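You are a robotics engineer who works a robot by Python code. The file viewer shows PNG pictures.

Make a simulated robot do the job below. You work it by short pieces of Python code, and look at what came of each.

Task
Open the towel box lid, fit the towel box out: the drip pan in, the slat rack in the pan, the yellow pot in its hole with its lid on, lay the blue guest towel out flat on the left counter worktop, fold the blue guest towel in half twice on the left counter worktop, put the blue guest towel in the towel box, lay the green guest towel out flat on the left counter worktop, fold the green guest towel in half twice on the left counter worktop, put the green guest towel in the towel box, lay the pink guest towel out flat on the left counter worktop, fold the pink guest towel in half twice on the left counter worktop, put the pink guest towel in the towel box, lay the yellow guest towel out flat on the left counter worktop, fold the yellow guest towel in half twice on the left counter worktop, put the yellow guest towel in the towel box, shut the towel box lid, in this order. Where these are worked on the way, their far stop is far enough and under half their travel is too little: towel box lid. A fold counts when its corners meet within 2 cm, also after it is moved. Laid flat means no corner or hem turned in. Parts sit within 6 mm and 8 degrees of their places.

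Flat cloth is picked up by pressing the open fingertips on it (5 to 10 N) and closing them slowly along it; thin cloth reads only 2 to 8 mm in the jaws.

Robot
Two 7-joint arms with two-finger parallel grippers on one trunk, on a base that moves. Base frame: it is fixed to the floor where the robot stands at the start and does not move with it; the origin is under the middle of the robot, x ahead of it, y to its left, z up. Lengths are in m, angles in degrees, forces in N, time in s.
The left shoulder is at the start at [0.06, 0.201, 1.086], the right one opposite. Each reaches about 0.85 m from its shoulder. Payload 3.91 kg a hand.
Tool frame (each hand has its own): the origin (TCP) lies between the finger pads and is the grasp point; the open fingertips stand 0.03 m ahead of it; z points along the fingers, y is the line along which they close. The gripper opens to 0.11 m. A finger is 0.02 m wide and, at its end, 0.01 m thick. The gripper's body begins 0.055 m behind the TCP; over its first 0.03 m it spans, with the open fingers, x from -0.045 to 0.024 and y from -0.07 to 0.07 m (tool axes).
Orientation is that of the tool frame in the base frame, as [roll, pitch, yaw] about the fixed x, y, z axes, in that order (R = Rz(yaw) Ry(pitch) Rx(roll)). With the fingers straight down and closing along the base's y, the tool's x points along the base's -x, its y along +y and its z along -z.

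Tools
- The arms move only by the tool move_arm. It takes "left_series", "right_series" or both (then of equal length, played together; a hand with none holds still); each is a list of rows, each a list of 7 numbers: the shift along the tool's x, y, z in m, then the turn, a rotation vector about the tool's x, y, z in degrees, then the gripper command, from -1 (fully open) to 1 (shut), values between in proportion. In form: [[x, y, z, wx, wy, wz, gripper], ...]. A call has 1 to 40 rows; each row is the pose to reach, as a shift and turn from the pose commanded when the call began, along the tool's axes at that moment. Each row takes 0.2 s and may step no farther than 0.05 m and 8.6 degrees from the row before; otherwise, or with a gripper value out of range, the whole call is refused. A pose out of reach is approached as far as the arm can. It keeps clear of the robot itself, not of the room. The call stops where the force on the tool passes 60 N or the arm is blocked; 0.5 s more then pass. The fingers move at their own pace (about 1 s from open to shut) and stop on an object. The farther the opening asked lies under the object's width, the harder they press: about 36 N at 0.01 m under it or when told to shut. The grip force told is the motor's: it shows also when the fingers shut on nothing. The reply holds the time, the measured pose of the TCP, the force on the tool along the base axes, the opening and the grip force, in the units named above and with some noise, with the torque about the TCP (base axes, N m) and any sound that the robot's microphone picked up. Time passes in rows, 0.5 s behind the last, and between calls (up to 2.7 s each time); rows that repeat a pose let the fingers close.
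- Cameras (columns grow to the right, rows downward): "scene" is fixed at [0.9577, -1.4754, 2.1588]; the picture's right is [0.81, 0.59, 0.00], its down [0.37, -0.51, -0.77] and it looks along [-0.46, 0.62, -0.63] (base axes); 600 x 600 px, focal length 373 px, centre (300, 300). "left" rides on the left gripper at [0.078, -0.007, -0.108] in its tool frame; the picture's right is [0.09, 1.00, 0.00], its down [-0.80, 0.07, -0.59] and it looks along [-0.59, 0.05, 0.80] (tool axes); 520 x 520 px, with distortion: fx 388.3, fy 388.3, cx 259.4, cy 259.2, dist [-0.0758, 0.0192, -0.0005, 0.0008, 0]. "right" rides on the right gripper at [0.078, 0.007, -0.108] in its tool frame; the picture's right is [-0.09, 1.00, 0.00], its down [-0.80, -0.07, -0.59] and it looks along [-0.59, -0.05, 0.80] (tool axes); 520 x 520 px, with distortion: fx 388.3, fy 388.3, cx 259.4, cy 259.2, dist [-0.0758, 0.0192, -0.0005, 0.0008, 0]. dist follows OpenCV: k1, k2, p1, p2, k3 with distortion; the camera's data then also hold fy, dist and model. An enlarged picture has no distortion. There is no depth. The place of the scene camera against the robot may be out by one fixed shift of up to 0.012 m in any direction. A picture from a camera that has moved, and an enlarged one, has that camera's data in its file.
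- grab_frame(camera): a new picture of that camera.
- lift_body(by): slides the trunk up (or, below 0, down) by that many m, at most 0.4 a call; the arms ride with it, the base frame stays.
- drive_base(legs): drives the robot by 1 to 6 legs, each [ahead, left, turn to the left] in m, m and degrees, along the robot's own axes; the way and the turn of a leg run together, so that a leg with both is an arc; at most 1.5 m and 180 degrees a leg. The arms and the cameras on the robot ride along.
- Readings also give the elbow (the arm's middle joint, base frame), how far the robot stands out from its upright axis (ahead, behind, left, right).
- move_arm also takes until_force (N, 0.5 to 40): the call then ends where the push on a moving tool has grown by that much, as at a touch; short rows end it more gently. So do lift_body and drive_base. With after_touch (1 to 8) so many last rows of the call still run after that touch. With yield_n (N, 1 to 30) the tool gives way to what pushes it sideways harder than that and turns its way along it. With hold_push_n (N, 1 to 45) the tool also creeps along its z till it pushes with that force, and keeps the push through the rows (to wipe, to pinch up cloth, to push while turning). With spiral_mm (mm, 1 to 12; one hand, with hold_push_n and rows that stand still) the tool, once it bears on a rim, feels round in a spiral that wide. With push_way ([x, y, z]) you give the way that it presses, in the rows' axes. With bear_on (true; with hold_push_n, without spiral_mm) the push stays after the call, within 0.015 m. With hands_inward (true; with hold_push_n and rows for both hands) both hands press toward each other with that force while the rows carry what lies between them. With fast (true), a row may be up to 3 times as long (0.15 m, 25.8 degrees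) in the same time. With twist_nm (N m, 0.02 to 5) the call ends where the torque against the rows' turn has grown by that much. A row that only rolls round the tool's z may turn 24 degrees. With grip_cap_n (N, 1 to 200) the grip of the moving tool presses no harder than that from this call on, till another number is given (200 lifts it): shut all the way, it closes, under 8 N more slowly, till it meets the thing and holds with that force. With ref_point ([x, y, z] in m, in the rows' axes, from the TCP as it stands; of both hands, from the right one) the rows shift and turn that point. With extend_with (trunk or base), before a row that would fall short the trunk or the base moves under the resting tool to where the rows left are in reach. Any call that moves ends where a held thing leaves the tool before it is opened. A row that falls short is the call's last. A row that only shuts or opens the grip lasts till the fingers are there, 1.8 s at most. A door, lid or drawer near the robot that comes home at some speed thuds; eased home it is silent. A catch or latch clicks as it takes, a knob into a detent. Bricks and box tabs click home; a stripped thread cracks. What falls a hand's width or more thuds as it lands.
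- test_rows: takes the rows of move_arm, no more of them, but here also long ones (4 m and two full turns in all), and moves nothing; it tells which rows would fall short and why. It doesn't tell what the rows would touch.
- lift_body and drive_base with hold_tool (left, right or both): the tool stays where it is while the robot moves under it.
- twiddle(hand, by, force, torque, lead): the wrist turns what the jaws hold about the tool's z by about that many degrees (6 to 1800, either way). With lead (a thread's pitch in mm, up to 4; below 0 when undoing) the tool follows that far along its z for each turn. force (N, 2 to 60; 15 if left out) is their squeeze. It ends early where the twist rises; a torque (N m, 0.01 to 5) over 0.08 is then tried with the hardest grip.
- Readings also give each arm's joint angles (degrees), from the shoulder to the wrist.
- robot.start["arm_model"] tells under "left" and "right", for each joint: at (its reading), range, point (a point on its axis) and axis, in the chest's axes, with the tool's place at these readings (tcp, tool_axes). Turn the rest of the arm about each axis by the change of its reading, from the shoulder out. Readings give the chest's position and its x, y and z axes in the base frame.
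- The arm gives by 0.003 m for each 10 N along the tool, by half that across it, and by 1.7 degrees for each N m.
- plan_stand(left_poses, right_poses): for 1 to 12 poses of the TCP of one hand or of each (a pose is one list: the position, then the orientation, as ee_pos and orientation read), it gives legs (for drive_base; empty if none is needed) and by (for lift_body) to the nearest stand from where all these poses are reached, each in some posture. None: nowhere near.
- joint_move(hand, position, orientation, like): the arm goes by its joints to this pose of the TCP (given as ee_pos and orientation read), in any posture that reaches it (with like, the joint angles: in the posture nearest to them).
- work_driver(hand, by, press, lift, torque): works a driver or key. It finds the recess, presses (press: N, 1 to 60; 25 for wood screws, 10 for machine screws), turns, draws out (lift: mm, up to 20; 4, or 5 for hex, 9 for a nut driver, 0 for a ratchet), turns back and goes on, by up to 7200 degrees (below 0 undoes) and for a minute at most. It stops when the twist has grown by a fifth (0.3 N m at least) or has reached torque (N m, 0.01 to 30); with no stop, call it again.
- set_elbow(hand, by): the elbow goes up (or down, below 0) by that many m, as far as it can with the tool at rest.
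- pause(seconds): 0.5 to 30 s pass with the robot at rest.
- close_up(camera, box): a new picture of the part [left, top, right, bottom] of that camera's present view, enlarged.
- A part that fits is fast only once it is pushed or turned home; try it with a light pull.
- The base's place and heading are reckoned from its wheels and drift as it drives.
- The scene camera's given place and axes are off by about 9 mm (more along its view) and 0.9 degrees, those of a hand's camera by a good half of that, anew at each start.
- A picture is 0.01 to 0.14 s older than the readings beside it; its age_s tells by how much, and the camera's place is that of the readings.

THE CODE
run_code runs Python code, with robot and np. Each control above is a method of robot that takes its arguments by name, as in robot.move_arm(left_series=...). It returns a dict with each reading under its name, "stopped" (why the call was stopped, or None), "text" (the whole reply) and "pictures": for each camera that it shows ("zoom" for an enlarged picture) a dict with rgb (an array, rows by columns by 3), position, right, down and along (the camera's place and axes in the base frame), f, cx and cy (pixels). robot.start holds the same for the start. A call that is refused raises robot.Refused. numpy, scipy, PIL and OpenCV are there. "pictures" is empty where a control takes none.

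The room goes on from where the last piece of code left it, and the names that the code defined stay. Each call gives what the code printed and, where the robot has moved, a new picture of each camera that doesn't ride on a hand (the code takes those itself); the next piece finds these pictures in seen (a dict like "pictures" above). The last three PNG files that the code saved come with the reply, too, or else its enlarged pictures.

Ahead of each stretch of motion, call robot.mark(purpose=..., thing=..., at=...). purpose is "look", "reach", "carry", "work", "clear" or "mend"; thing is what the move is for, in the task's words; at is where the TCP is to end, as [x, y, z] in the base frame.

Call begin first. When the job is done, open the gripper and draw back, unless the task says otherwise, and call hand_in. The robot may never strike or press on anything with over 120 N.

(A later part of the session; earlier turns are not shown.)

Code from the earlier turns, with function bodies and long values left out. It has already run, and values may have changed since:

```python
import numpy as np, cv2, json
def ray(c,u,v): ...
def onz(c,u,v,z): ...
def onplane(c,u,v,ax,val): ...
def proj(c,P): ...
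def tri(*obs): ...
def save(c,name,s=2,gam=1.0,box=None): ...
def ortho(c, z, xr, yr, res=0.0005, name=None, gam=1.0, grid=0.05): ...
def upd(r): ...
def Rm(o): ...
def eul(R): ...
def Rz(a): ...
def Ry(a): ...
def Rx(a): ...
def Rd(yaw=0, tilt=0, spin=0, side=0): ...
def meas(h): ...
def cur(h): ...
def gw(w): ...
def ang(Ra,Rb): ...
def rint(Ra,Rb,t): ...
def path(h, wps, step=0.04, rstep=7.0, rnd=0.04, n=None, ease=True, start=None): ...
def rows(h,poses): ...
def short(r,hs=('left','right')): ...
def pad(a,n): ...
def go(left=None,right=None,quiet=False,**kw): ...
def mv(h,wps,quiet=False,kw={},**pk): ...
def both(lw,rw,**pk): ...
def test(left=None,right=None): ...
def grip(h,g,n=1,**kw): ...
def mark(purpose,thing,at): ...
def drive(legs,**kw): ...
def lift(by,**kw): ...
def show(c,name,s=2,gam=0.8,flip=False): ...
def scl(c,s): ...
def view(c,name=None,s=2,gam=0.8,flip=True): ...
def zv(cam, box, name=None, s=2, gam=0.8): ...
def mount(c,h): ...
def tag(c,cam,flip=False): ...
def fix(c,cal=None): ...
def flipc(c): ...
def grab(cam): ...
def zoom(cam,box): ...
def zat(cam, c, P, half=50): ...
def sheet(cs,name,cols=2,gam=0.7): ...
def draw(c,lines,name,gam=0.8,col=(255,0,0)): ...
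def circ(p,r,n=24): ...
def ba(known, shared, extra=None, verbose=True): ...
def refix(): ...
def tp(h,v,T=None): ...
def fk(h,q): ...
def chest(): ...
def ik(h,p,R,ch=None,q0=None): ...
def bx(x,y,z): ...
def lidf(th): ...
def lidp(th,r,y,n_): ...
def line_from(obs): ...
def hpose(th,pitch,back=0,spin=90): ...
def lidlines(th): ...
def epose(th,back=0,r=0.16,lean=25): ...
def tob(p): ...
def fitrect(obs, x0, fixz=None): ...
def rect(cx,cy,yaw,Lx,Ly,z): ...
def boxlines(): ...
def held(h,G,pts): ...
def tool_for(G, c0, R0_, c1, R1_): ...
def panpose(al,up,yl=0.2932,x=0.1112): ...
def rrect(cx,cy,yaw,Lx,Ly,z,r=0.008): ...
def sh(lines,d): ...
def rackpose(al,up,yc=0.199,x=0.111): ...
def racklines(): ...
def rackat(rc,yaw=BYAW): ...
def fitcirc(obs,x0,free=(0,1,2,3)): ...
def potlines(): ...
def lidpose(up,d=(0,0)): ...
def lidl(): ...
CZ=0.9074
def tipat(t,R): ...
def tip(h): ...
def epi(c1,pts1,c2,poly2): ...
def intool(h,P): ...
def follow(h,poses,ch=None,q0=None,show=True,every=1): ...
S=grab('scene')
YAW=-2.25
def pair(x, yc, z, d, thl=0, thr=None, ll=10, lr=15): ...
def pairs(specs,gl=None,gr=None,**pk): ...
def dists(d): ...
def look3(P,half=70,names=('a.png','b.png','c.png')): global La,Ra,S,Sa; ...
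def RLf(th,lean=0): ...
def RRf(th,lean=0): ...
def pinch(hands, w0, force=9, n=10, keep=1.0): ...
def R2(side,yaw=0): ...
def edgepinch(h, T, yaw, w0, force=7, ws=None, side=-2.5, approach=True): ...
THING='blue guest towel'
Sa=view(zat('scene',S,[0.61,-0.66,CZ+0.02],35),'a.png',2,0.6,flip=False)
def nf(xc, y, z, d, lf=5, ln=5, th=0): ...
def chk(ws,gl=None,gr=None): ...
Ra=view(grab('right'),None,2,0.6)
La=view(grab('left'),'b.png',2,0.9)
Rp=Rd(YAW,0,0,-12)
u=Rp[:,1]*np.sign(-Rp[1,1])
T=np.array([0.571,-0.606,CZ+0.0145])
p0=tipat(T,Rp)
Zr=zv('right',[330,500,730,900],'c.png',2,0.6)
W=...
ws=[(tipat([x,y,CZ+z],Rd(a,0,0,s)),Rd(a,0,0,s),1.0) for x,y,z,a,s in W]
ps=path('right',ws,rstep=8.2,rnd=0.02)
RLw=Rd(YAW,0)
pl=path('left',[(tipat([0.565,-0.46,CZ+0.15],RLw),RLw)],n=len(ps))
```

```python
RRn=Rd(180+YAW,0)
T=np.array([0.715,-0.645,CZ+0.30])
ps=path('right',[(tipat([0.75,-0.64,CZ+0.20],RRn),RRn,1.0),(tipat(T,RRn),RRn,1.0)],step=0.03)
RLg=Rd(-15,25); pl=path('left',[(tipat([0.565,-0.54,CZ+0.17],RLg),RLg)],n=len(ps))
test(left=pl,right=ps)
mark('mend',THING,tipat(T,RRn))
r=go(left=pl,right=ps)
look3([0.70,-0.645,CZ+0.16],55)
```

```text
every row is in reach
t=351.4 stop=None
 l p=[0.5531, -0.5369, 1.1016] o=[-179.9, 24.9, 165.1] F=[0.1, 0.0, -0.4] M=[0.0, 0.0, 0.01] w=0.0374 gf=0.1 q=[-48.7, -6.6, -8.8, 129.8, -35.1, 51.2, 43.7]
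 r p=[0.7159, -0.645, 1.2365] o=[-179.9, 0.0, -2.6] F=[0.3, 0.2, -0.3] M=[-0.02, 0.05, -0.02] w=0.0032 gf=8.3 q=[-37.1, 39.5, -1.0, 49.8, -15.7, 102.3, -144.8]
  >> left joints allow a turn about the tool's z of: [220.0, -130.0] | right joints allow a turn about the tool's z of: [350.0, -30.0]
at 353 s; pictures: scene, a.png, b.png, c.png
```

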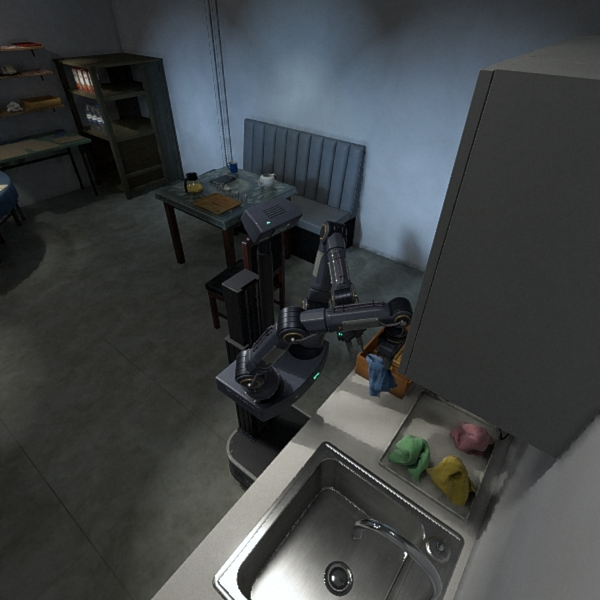

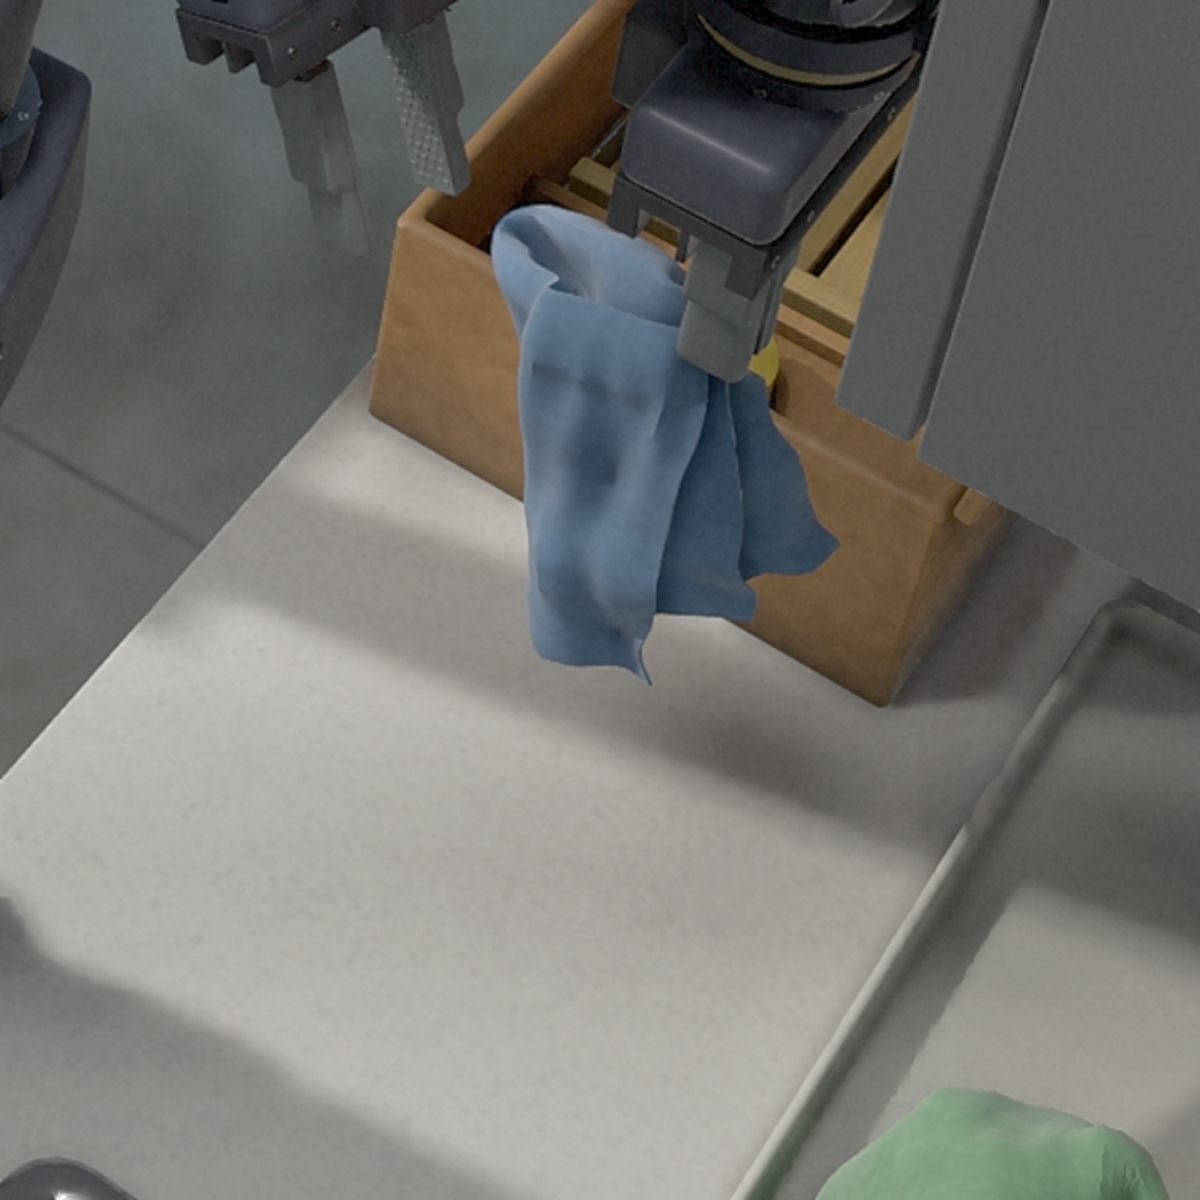

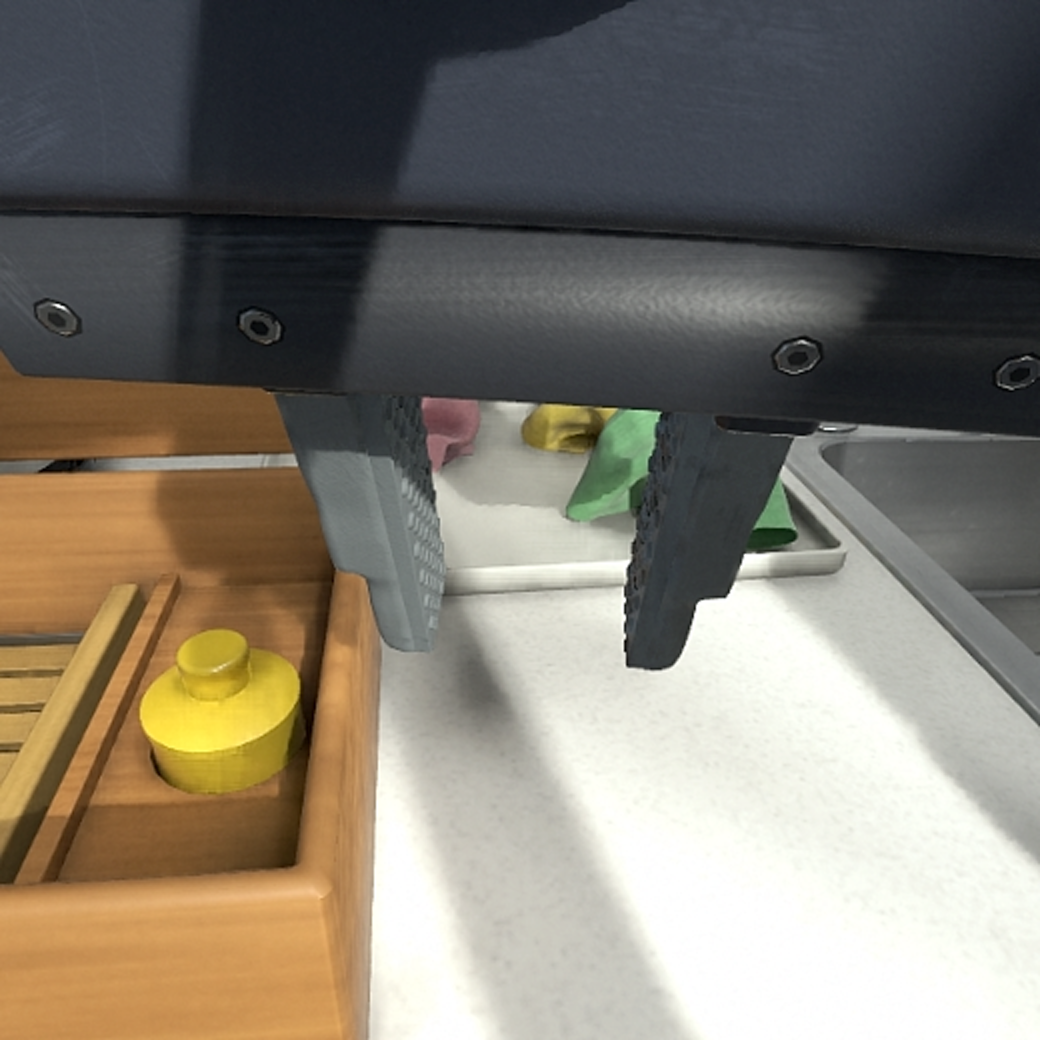

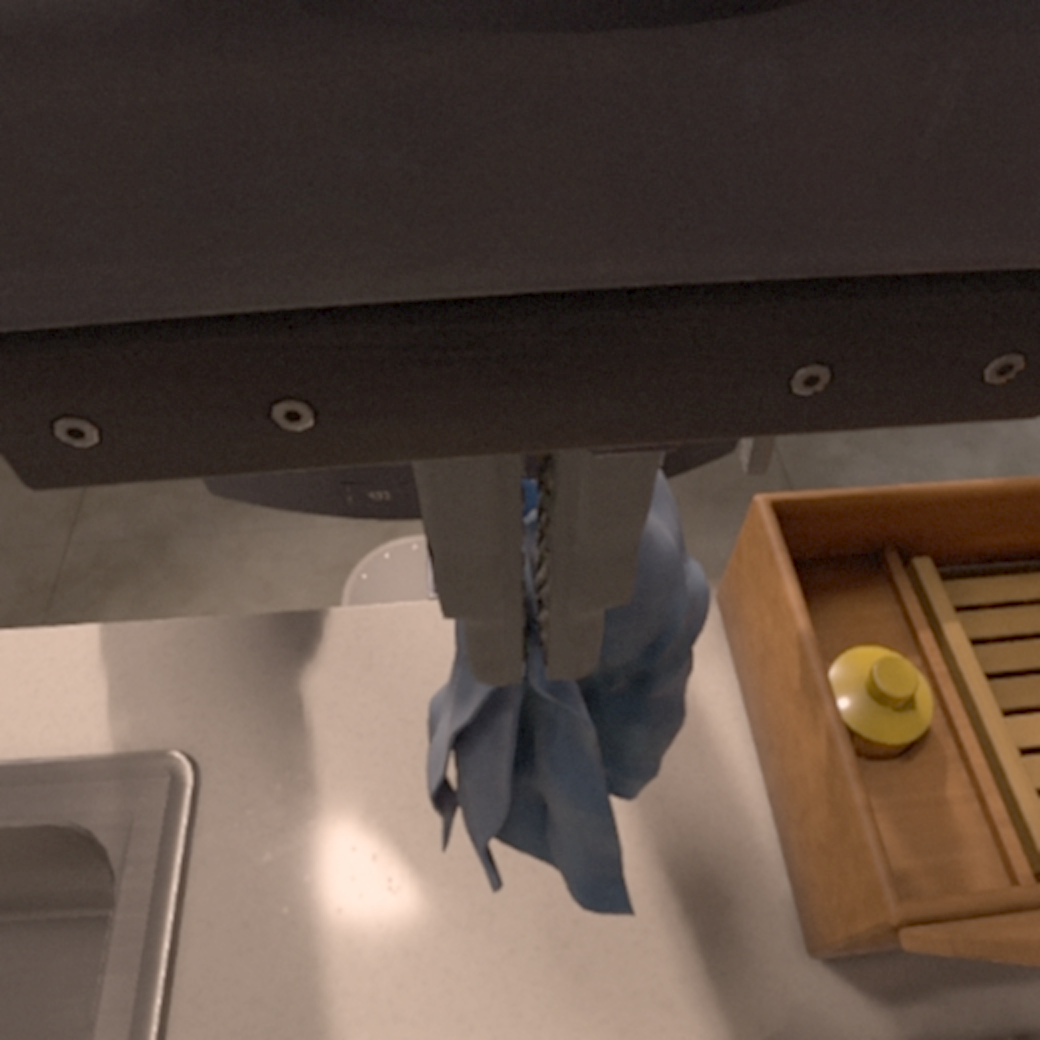

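```python
Zs=view(zat('scene',S,[0.685,-0.635,1.16],26),'a.png',2,0.55,flip=False)
Zr=zv('right',[380,440,740,800],'c.png',2,0.45)
print(tri((Sa,650,683),(Ra,443,850)),tri((Sa,750,620),(Ra,498,888)),tri((Sa,838,545),(Ra,633,912)))
```

```text
(array([ 0.7278, -0.673 ,  1.081 ]), [0.0037, 0.0037]) (array([ 0.7483, -0.6562,  1.1115]), [0.004, 0.004]) (array([ 0.7604, -0.6201,  1.1193]), [0.0032, 0.0032])
at 353 s; pictures: a.png, c.png
```

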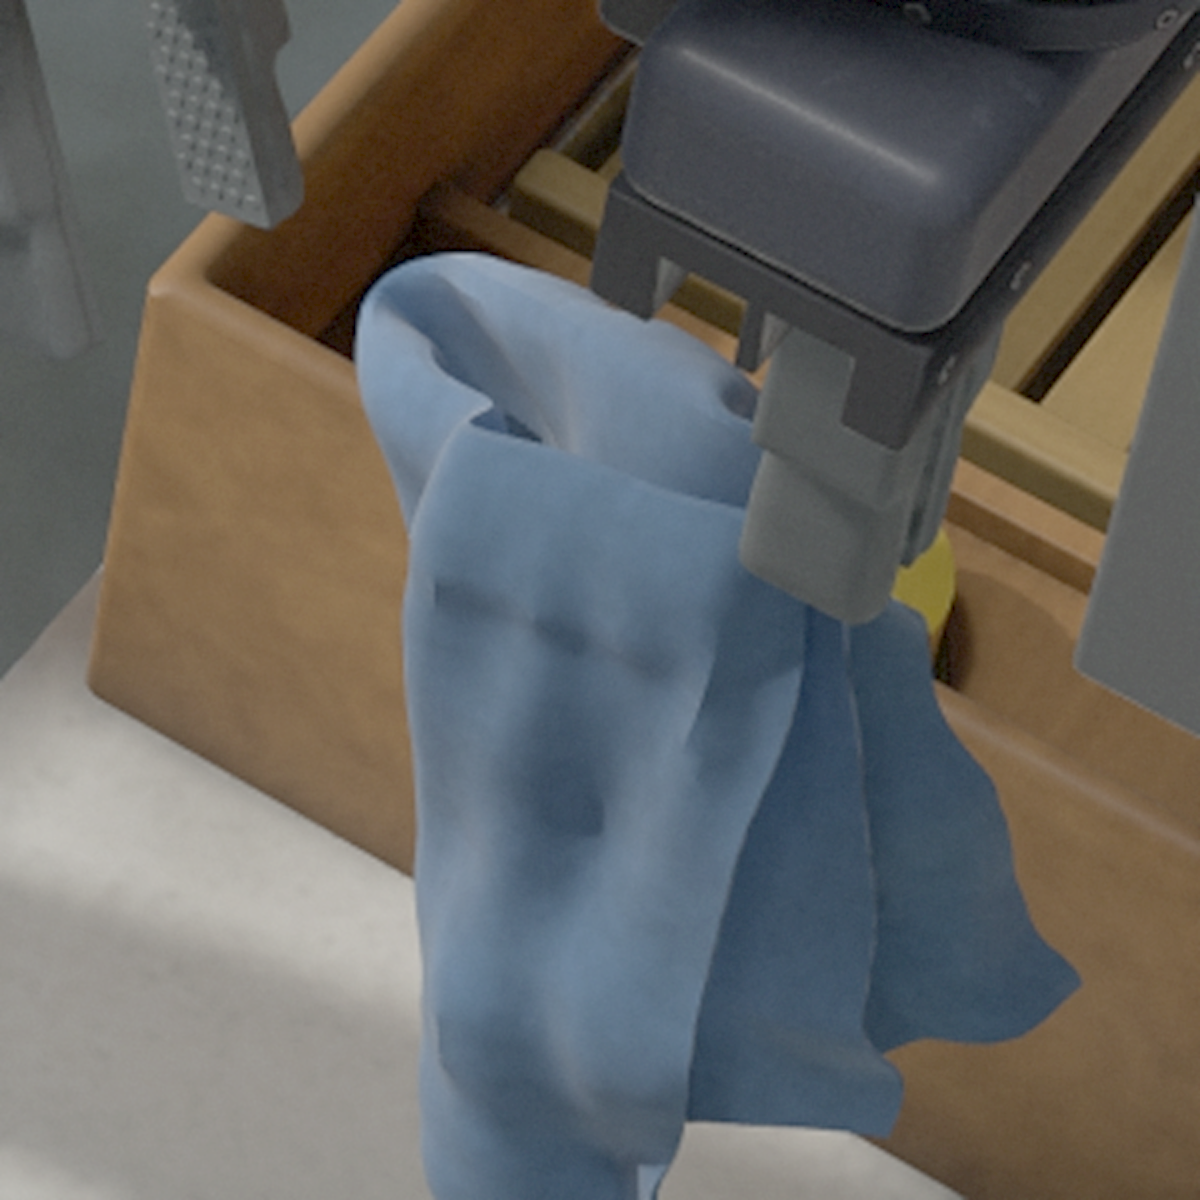

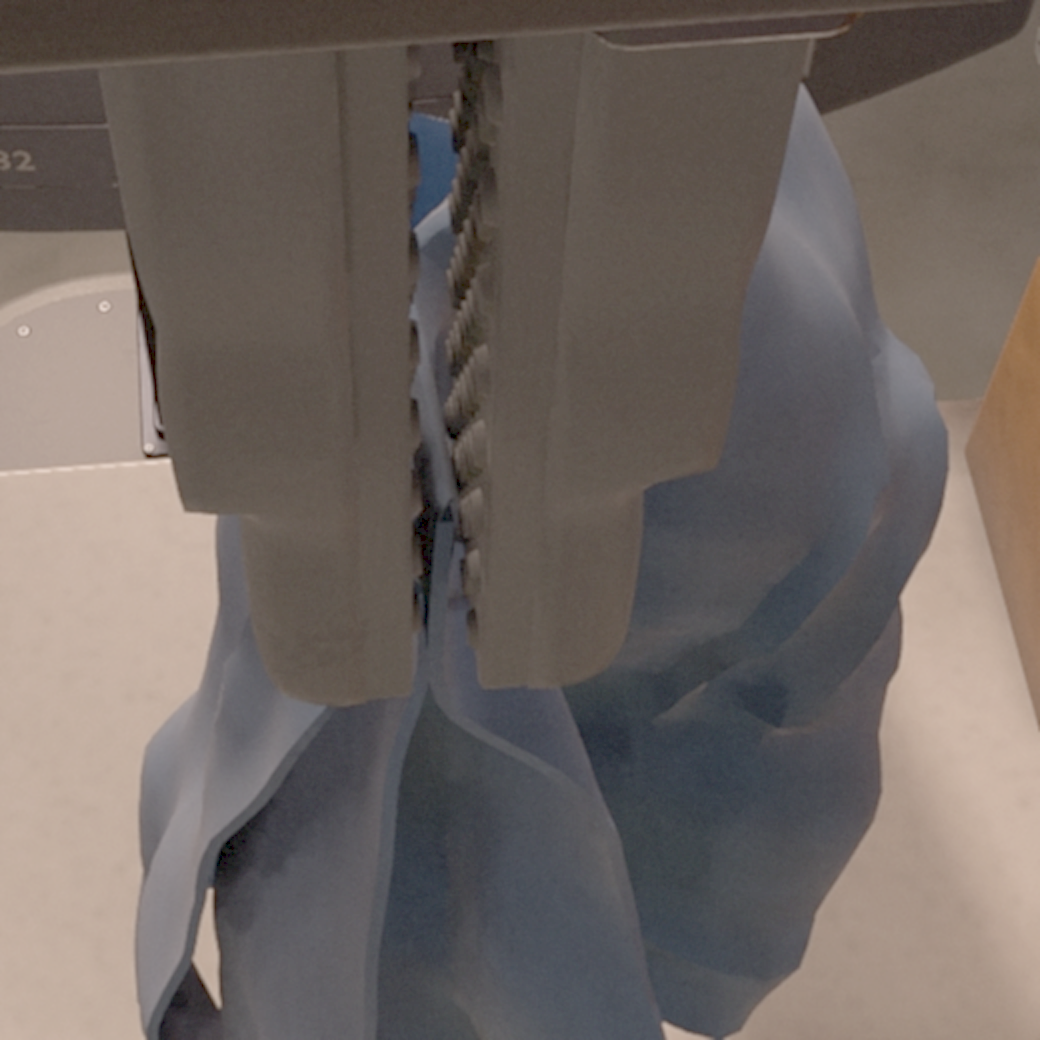

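```python
W=[(0.725,-0.635,0.135),(0.73,-0.655,0.09),(0.73,-0.70,0.042),(0.73,-0.74,0.0135)]
ws=[(tipat([x,y,CZ+z],RRn),RRn,1.0) for x,y,z in W]
mark('mend',THING,ws[-1][0])
r=mv('right',ws,step=0.026,rnd=0.02)
look3([0.69,-0.68,CZ+0.02],40)
Zl=zv('left',[680,480,1040,840],'b.png',2,0.9)
```

```text
t=355.7 stop=None
 r p=[0.7297, -0.7409, 0.95] o=[-179.9, 0.2, -2.6] F=[0.5, 0.7, 0.6] M=[-0.05, 0.1, -0.02] w=0.0032 gf=7.9 q=[-20.0, 43.9, -5.8, 90.2, -19.0, 53.2, -151.4]
  >> right joints allow a turn about the tool's z of: [300.0, -40.0]
at 356 s; pictures: scene, a.png, c.png, b.png
```

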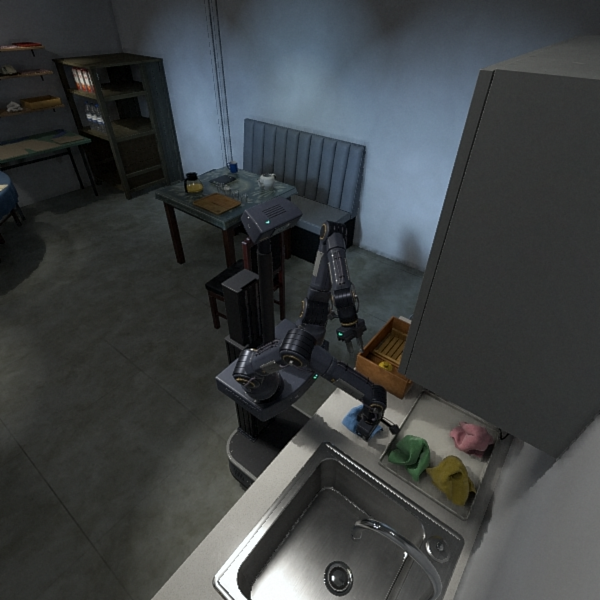

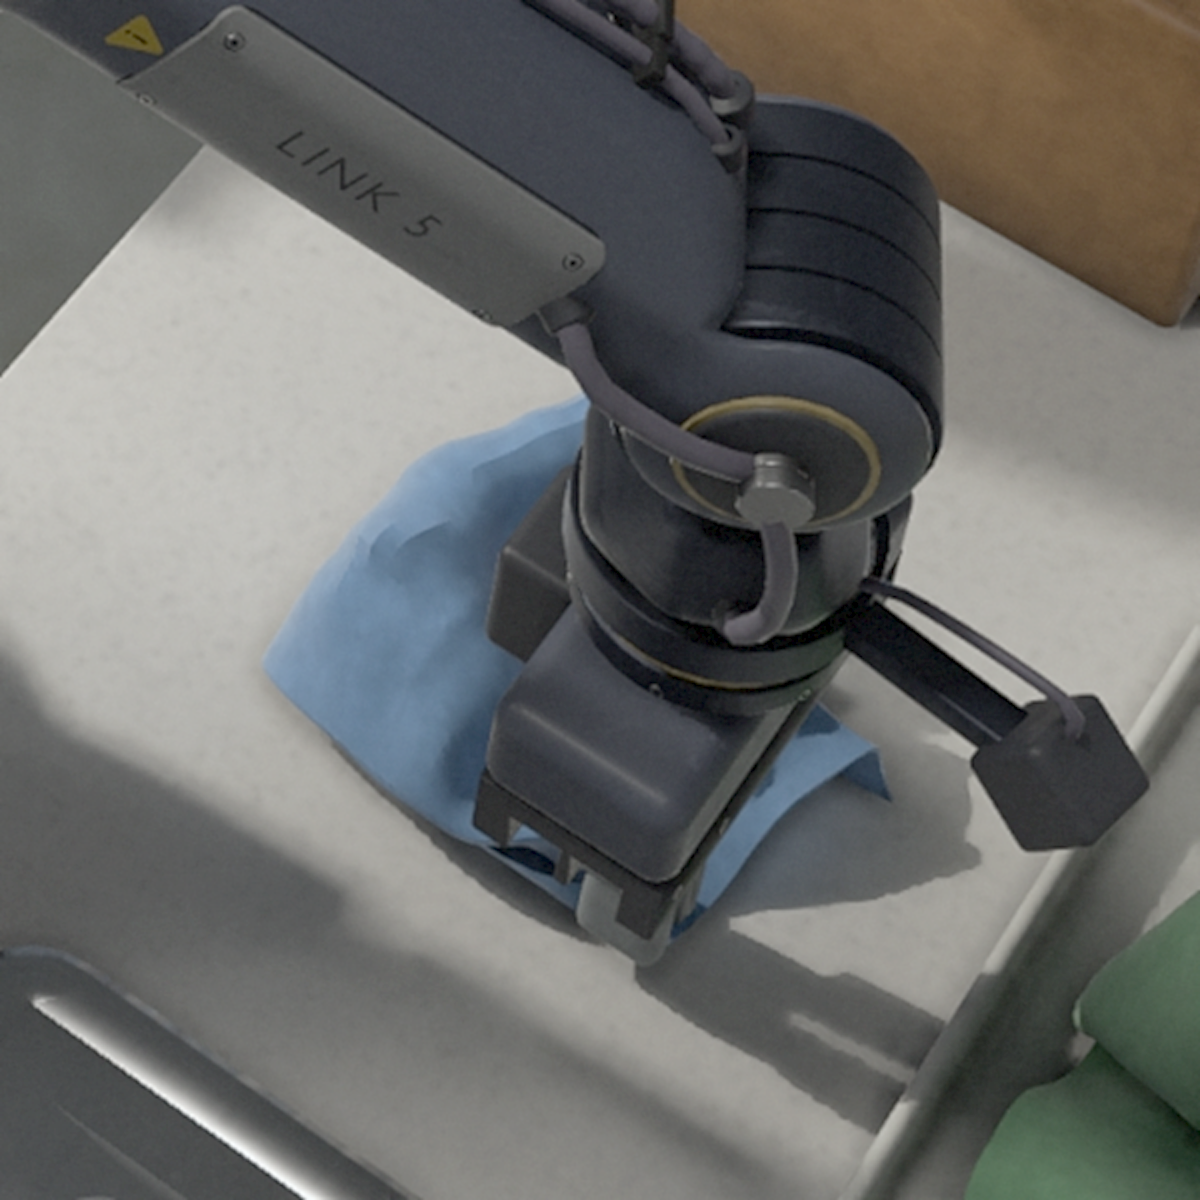

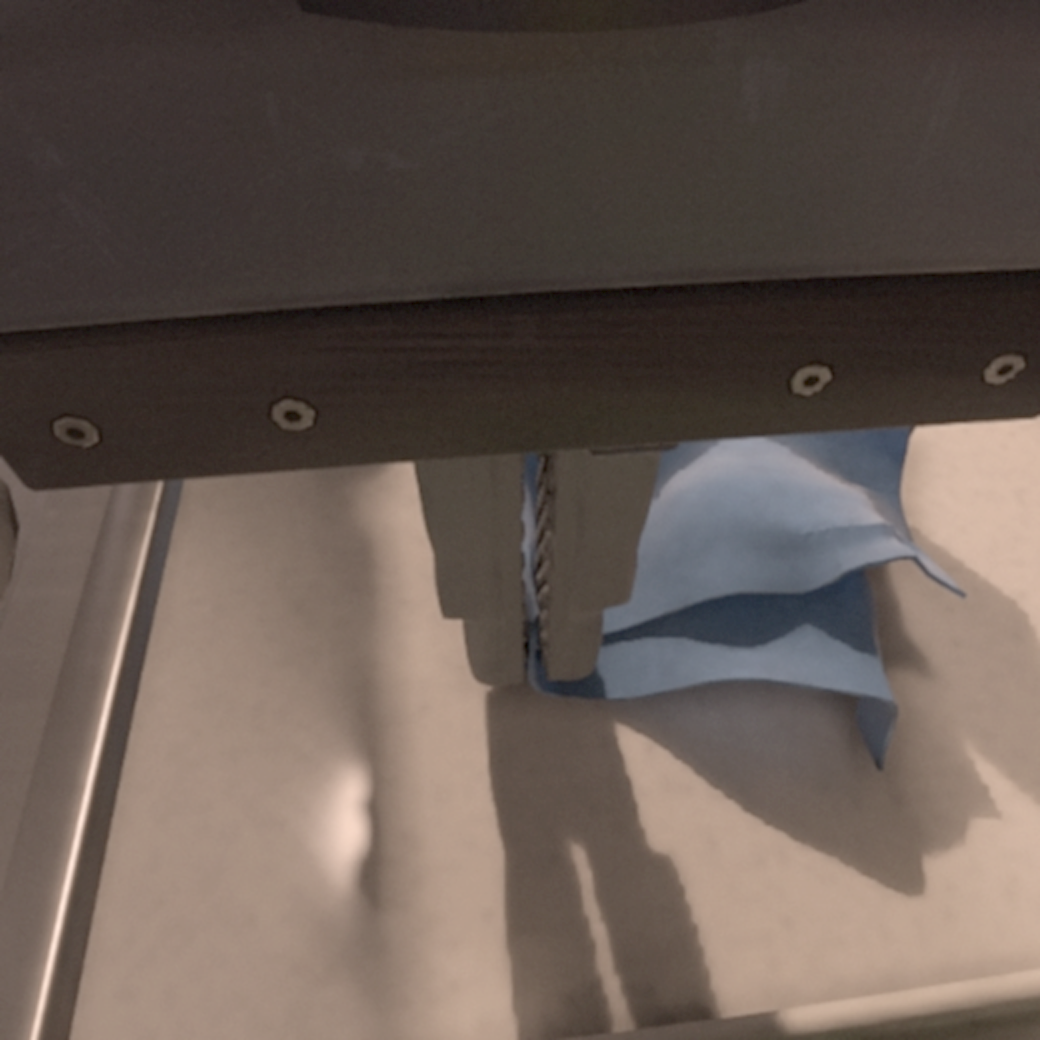

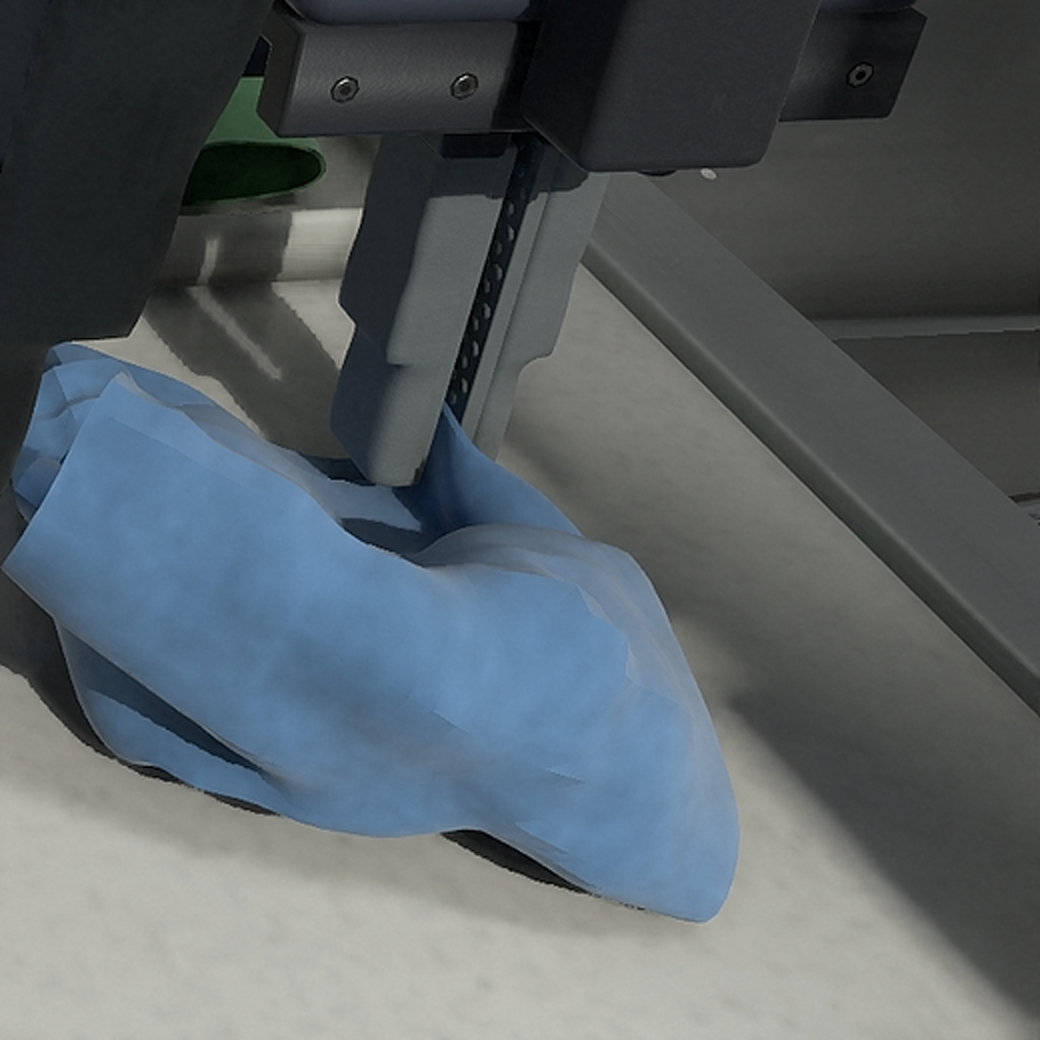

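```python
p0,_=cur('right')
ps=[(p0+[0,-0.002,0],RRn,gw(0.013)),(p0+[0,-0.004,0],RRn,gw(0.013)),(p0+[0.003,-0.004,0],RRn,gw(0.013)),(p0+[0.007,-0.004,0],RRn,gw(0.013))]
mark('mend',THING,ps[-1][0])
r=go(right=ps)
Zr=zv('right',[380,480,740,840],'c.png',2,0.55)
Zl=zv('left',[740,540,960,760],'b.png',2,0.8)
```

```text
t=356.7 stop=None
 r p=[0.7369, -0.7452, 0.9492] o=[-179.9, 0.3, -2.6] F=[0.2, 0.2, 0.2] M=[-0.03, 0.03, 0.0] w=0.0133 gf=0.0 q=[-19.1, 44.5, -5.6, 88.7, -19.0, 54.0, -152.3]
  >> right joints allow a turn about the tool's z of: [310.0, -40.0]
at 357 s; pictures: scene, c.png, b.png
```

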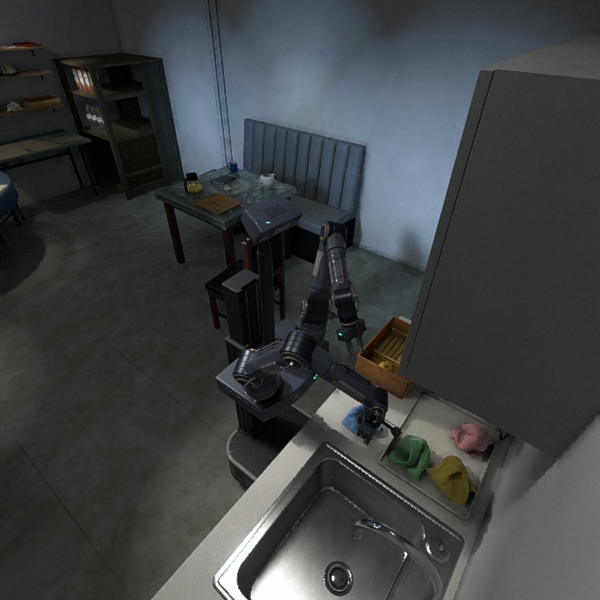

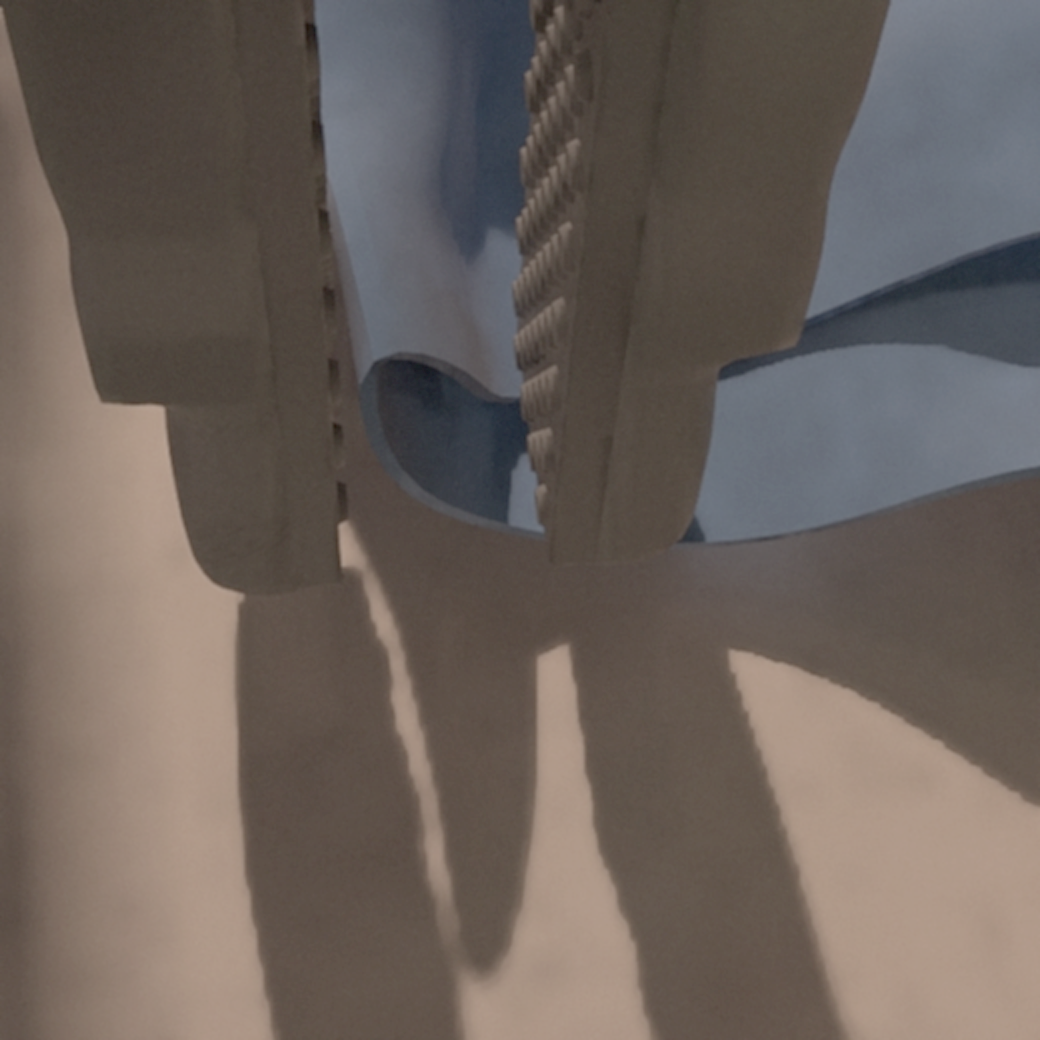

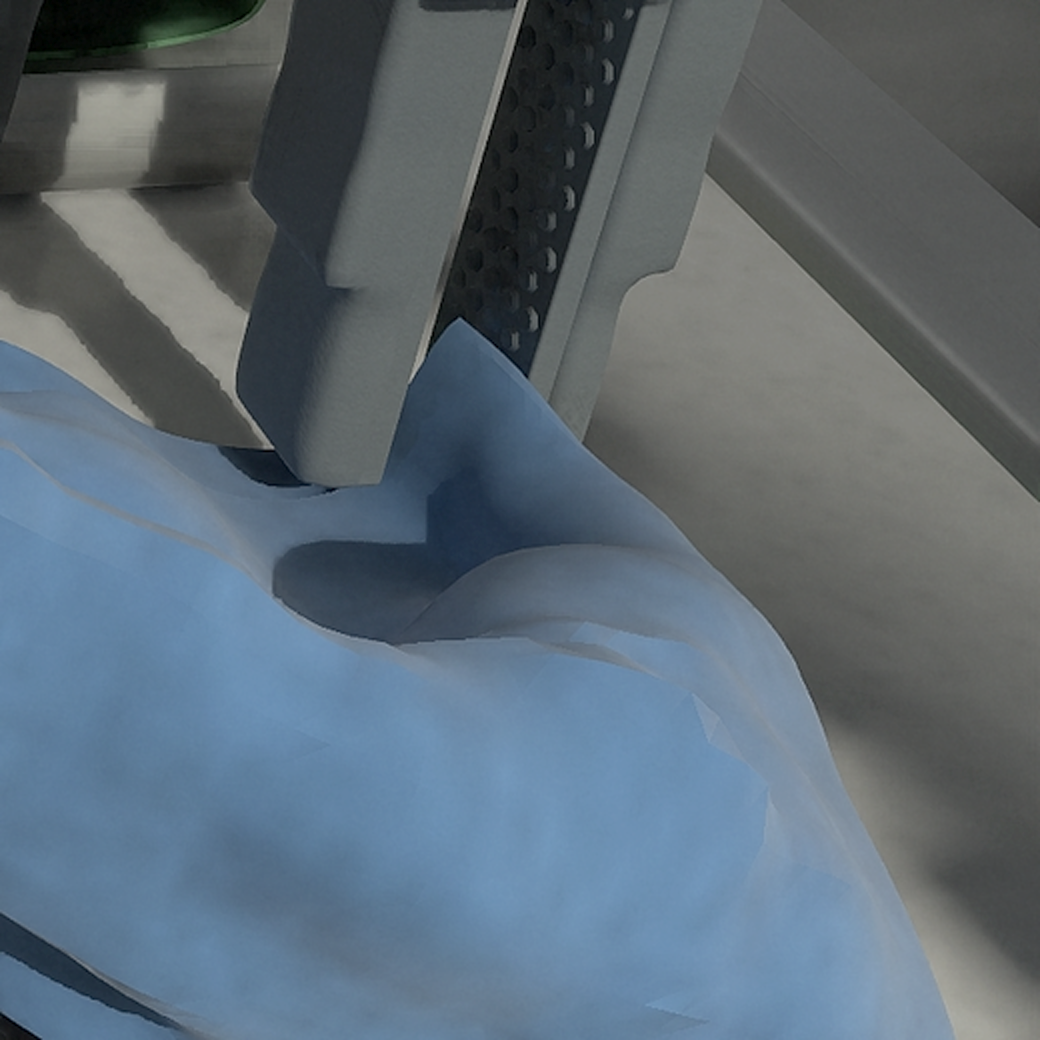

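```python
Pt,e=tri((Zr,392,358),(Zl,461,320)); print(Pt,e,intool('right',Pt))
Pe,e=tri((Zr,600,540),(Zl,290,497)); print(Pe,e,intool('right',Pe))
```

```text
[ 0.7367 -0.7479  0.9364] [0.0014, 0.0014] [-0.      0.0027  0.0128]
[ 0.7391 -0.7329  0.9101] [0.0019, 0.0019] [ 0.0018 -0.0123  0.0391]
at 357 s; pictures: none, as the robot has not moved
```

```python
p0,_=cur('right')
T=np.array([0.725,-0.66,CZ+0.30])
mark('mend',THING,tipat(T,RRn))
r=go(right=[(p0+[-0.001,0.0,-0.001],RRn,1.0)]*3)
r=mv('right',[(tipat([0.735,-0.72,CZ+0.12],RRn),RRn,1.0),(tipat(T,RRn),RRn,1.0)],step=0.032)
look3([0.70,-0.66,CZ+0.16],55)
```

```text
t=358.1 stop=None
 r p=[0.7358, -0.7445, 0.949] o=[179.8, 0.2, -2.5] F=[0.5, 0.3, 0.6] M=[-0.04, 0.07, 0.0] w=0.0032 gf=9.5 q=[-19.4, 44.5, -5.8, 88.8, -19.2, 54.0, -151.9]
  >> right joints allow a turn about the tool's z of: [310.0, -40.0]
t=360.6 stop=None
 r p=[0.7258, -0.6595, 1.2365] o=[179.7, 0.2, -2.6] F=[0.7, 0.1, -0.4] M=[-0.01, 0.09, 0.0] w=0.0032 gf=9.6 q=[-35.1, 39.9, -0.6, 48.3, -16.6, 103.3, -146.9]
  >> right joints allow a turn about the tool's z of: [350.0, -30.0]
at 362 s; pictures: scene, a.png, b.png, c.png
```

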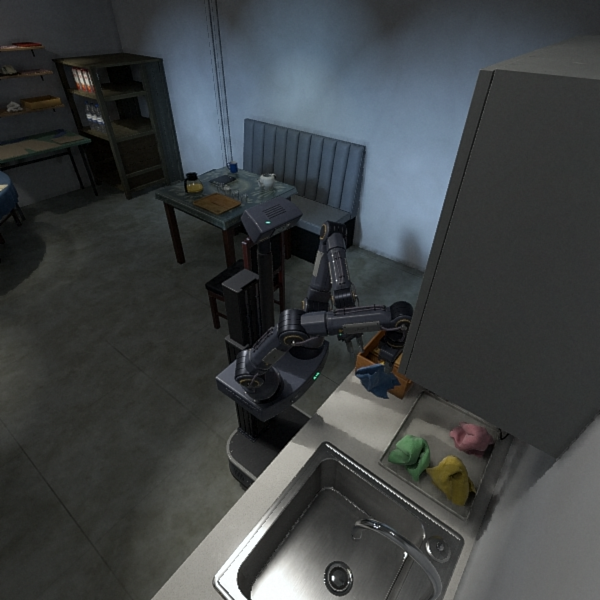

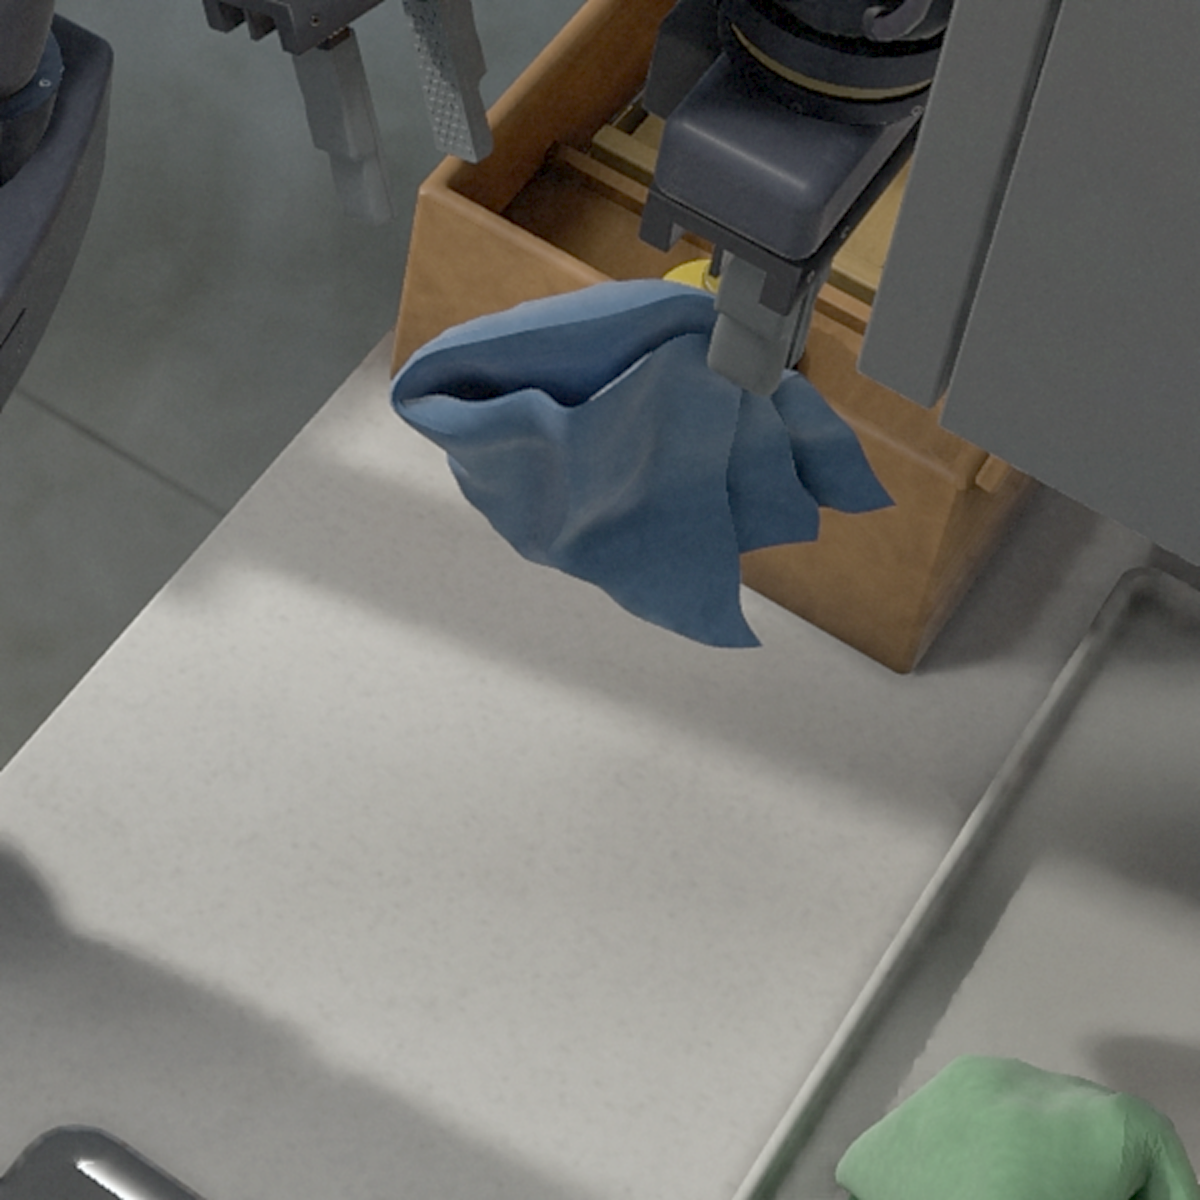

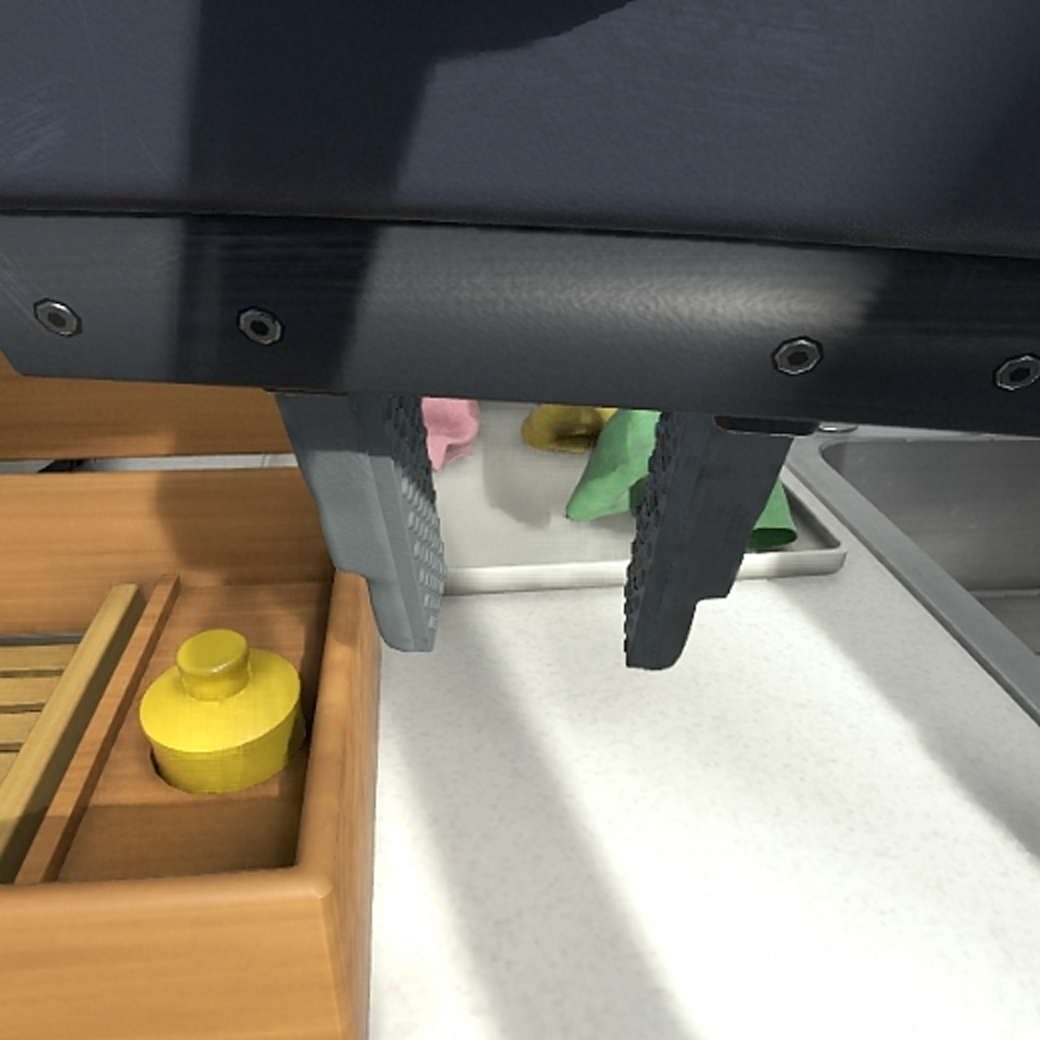

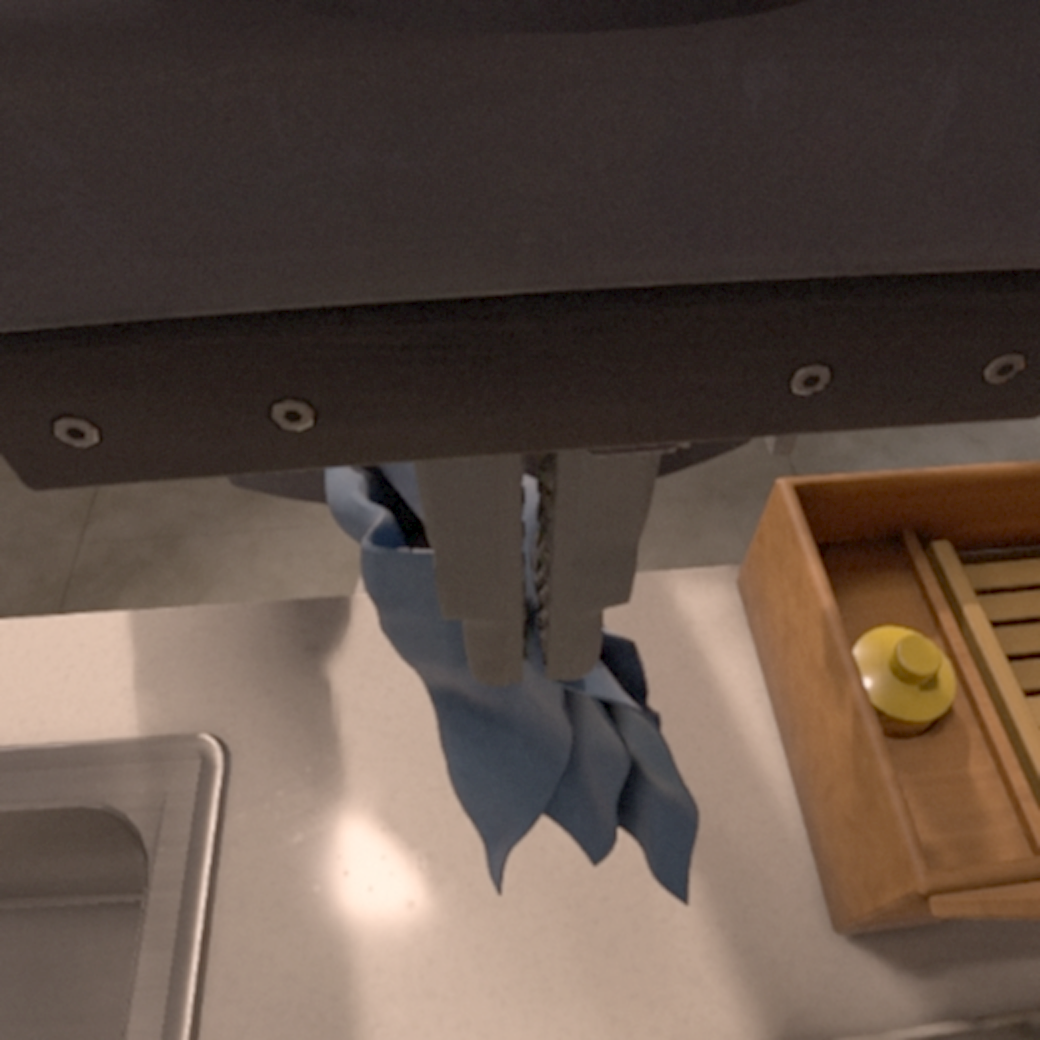

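```python
Zs=view(zat('scene',S,[0.695,-0.665,1.185],24),'a.png',2,0.5,flip=False)
Zr=zv('right',[320,430,760,870],'c.png',2,0.42)
```

```text
at 363 s; pictures: a.png, c.png
```

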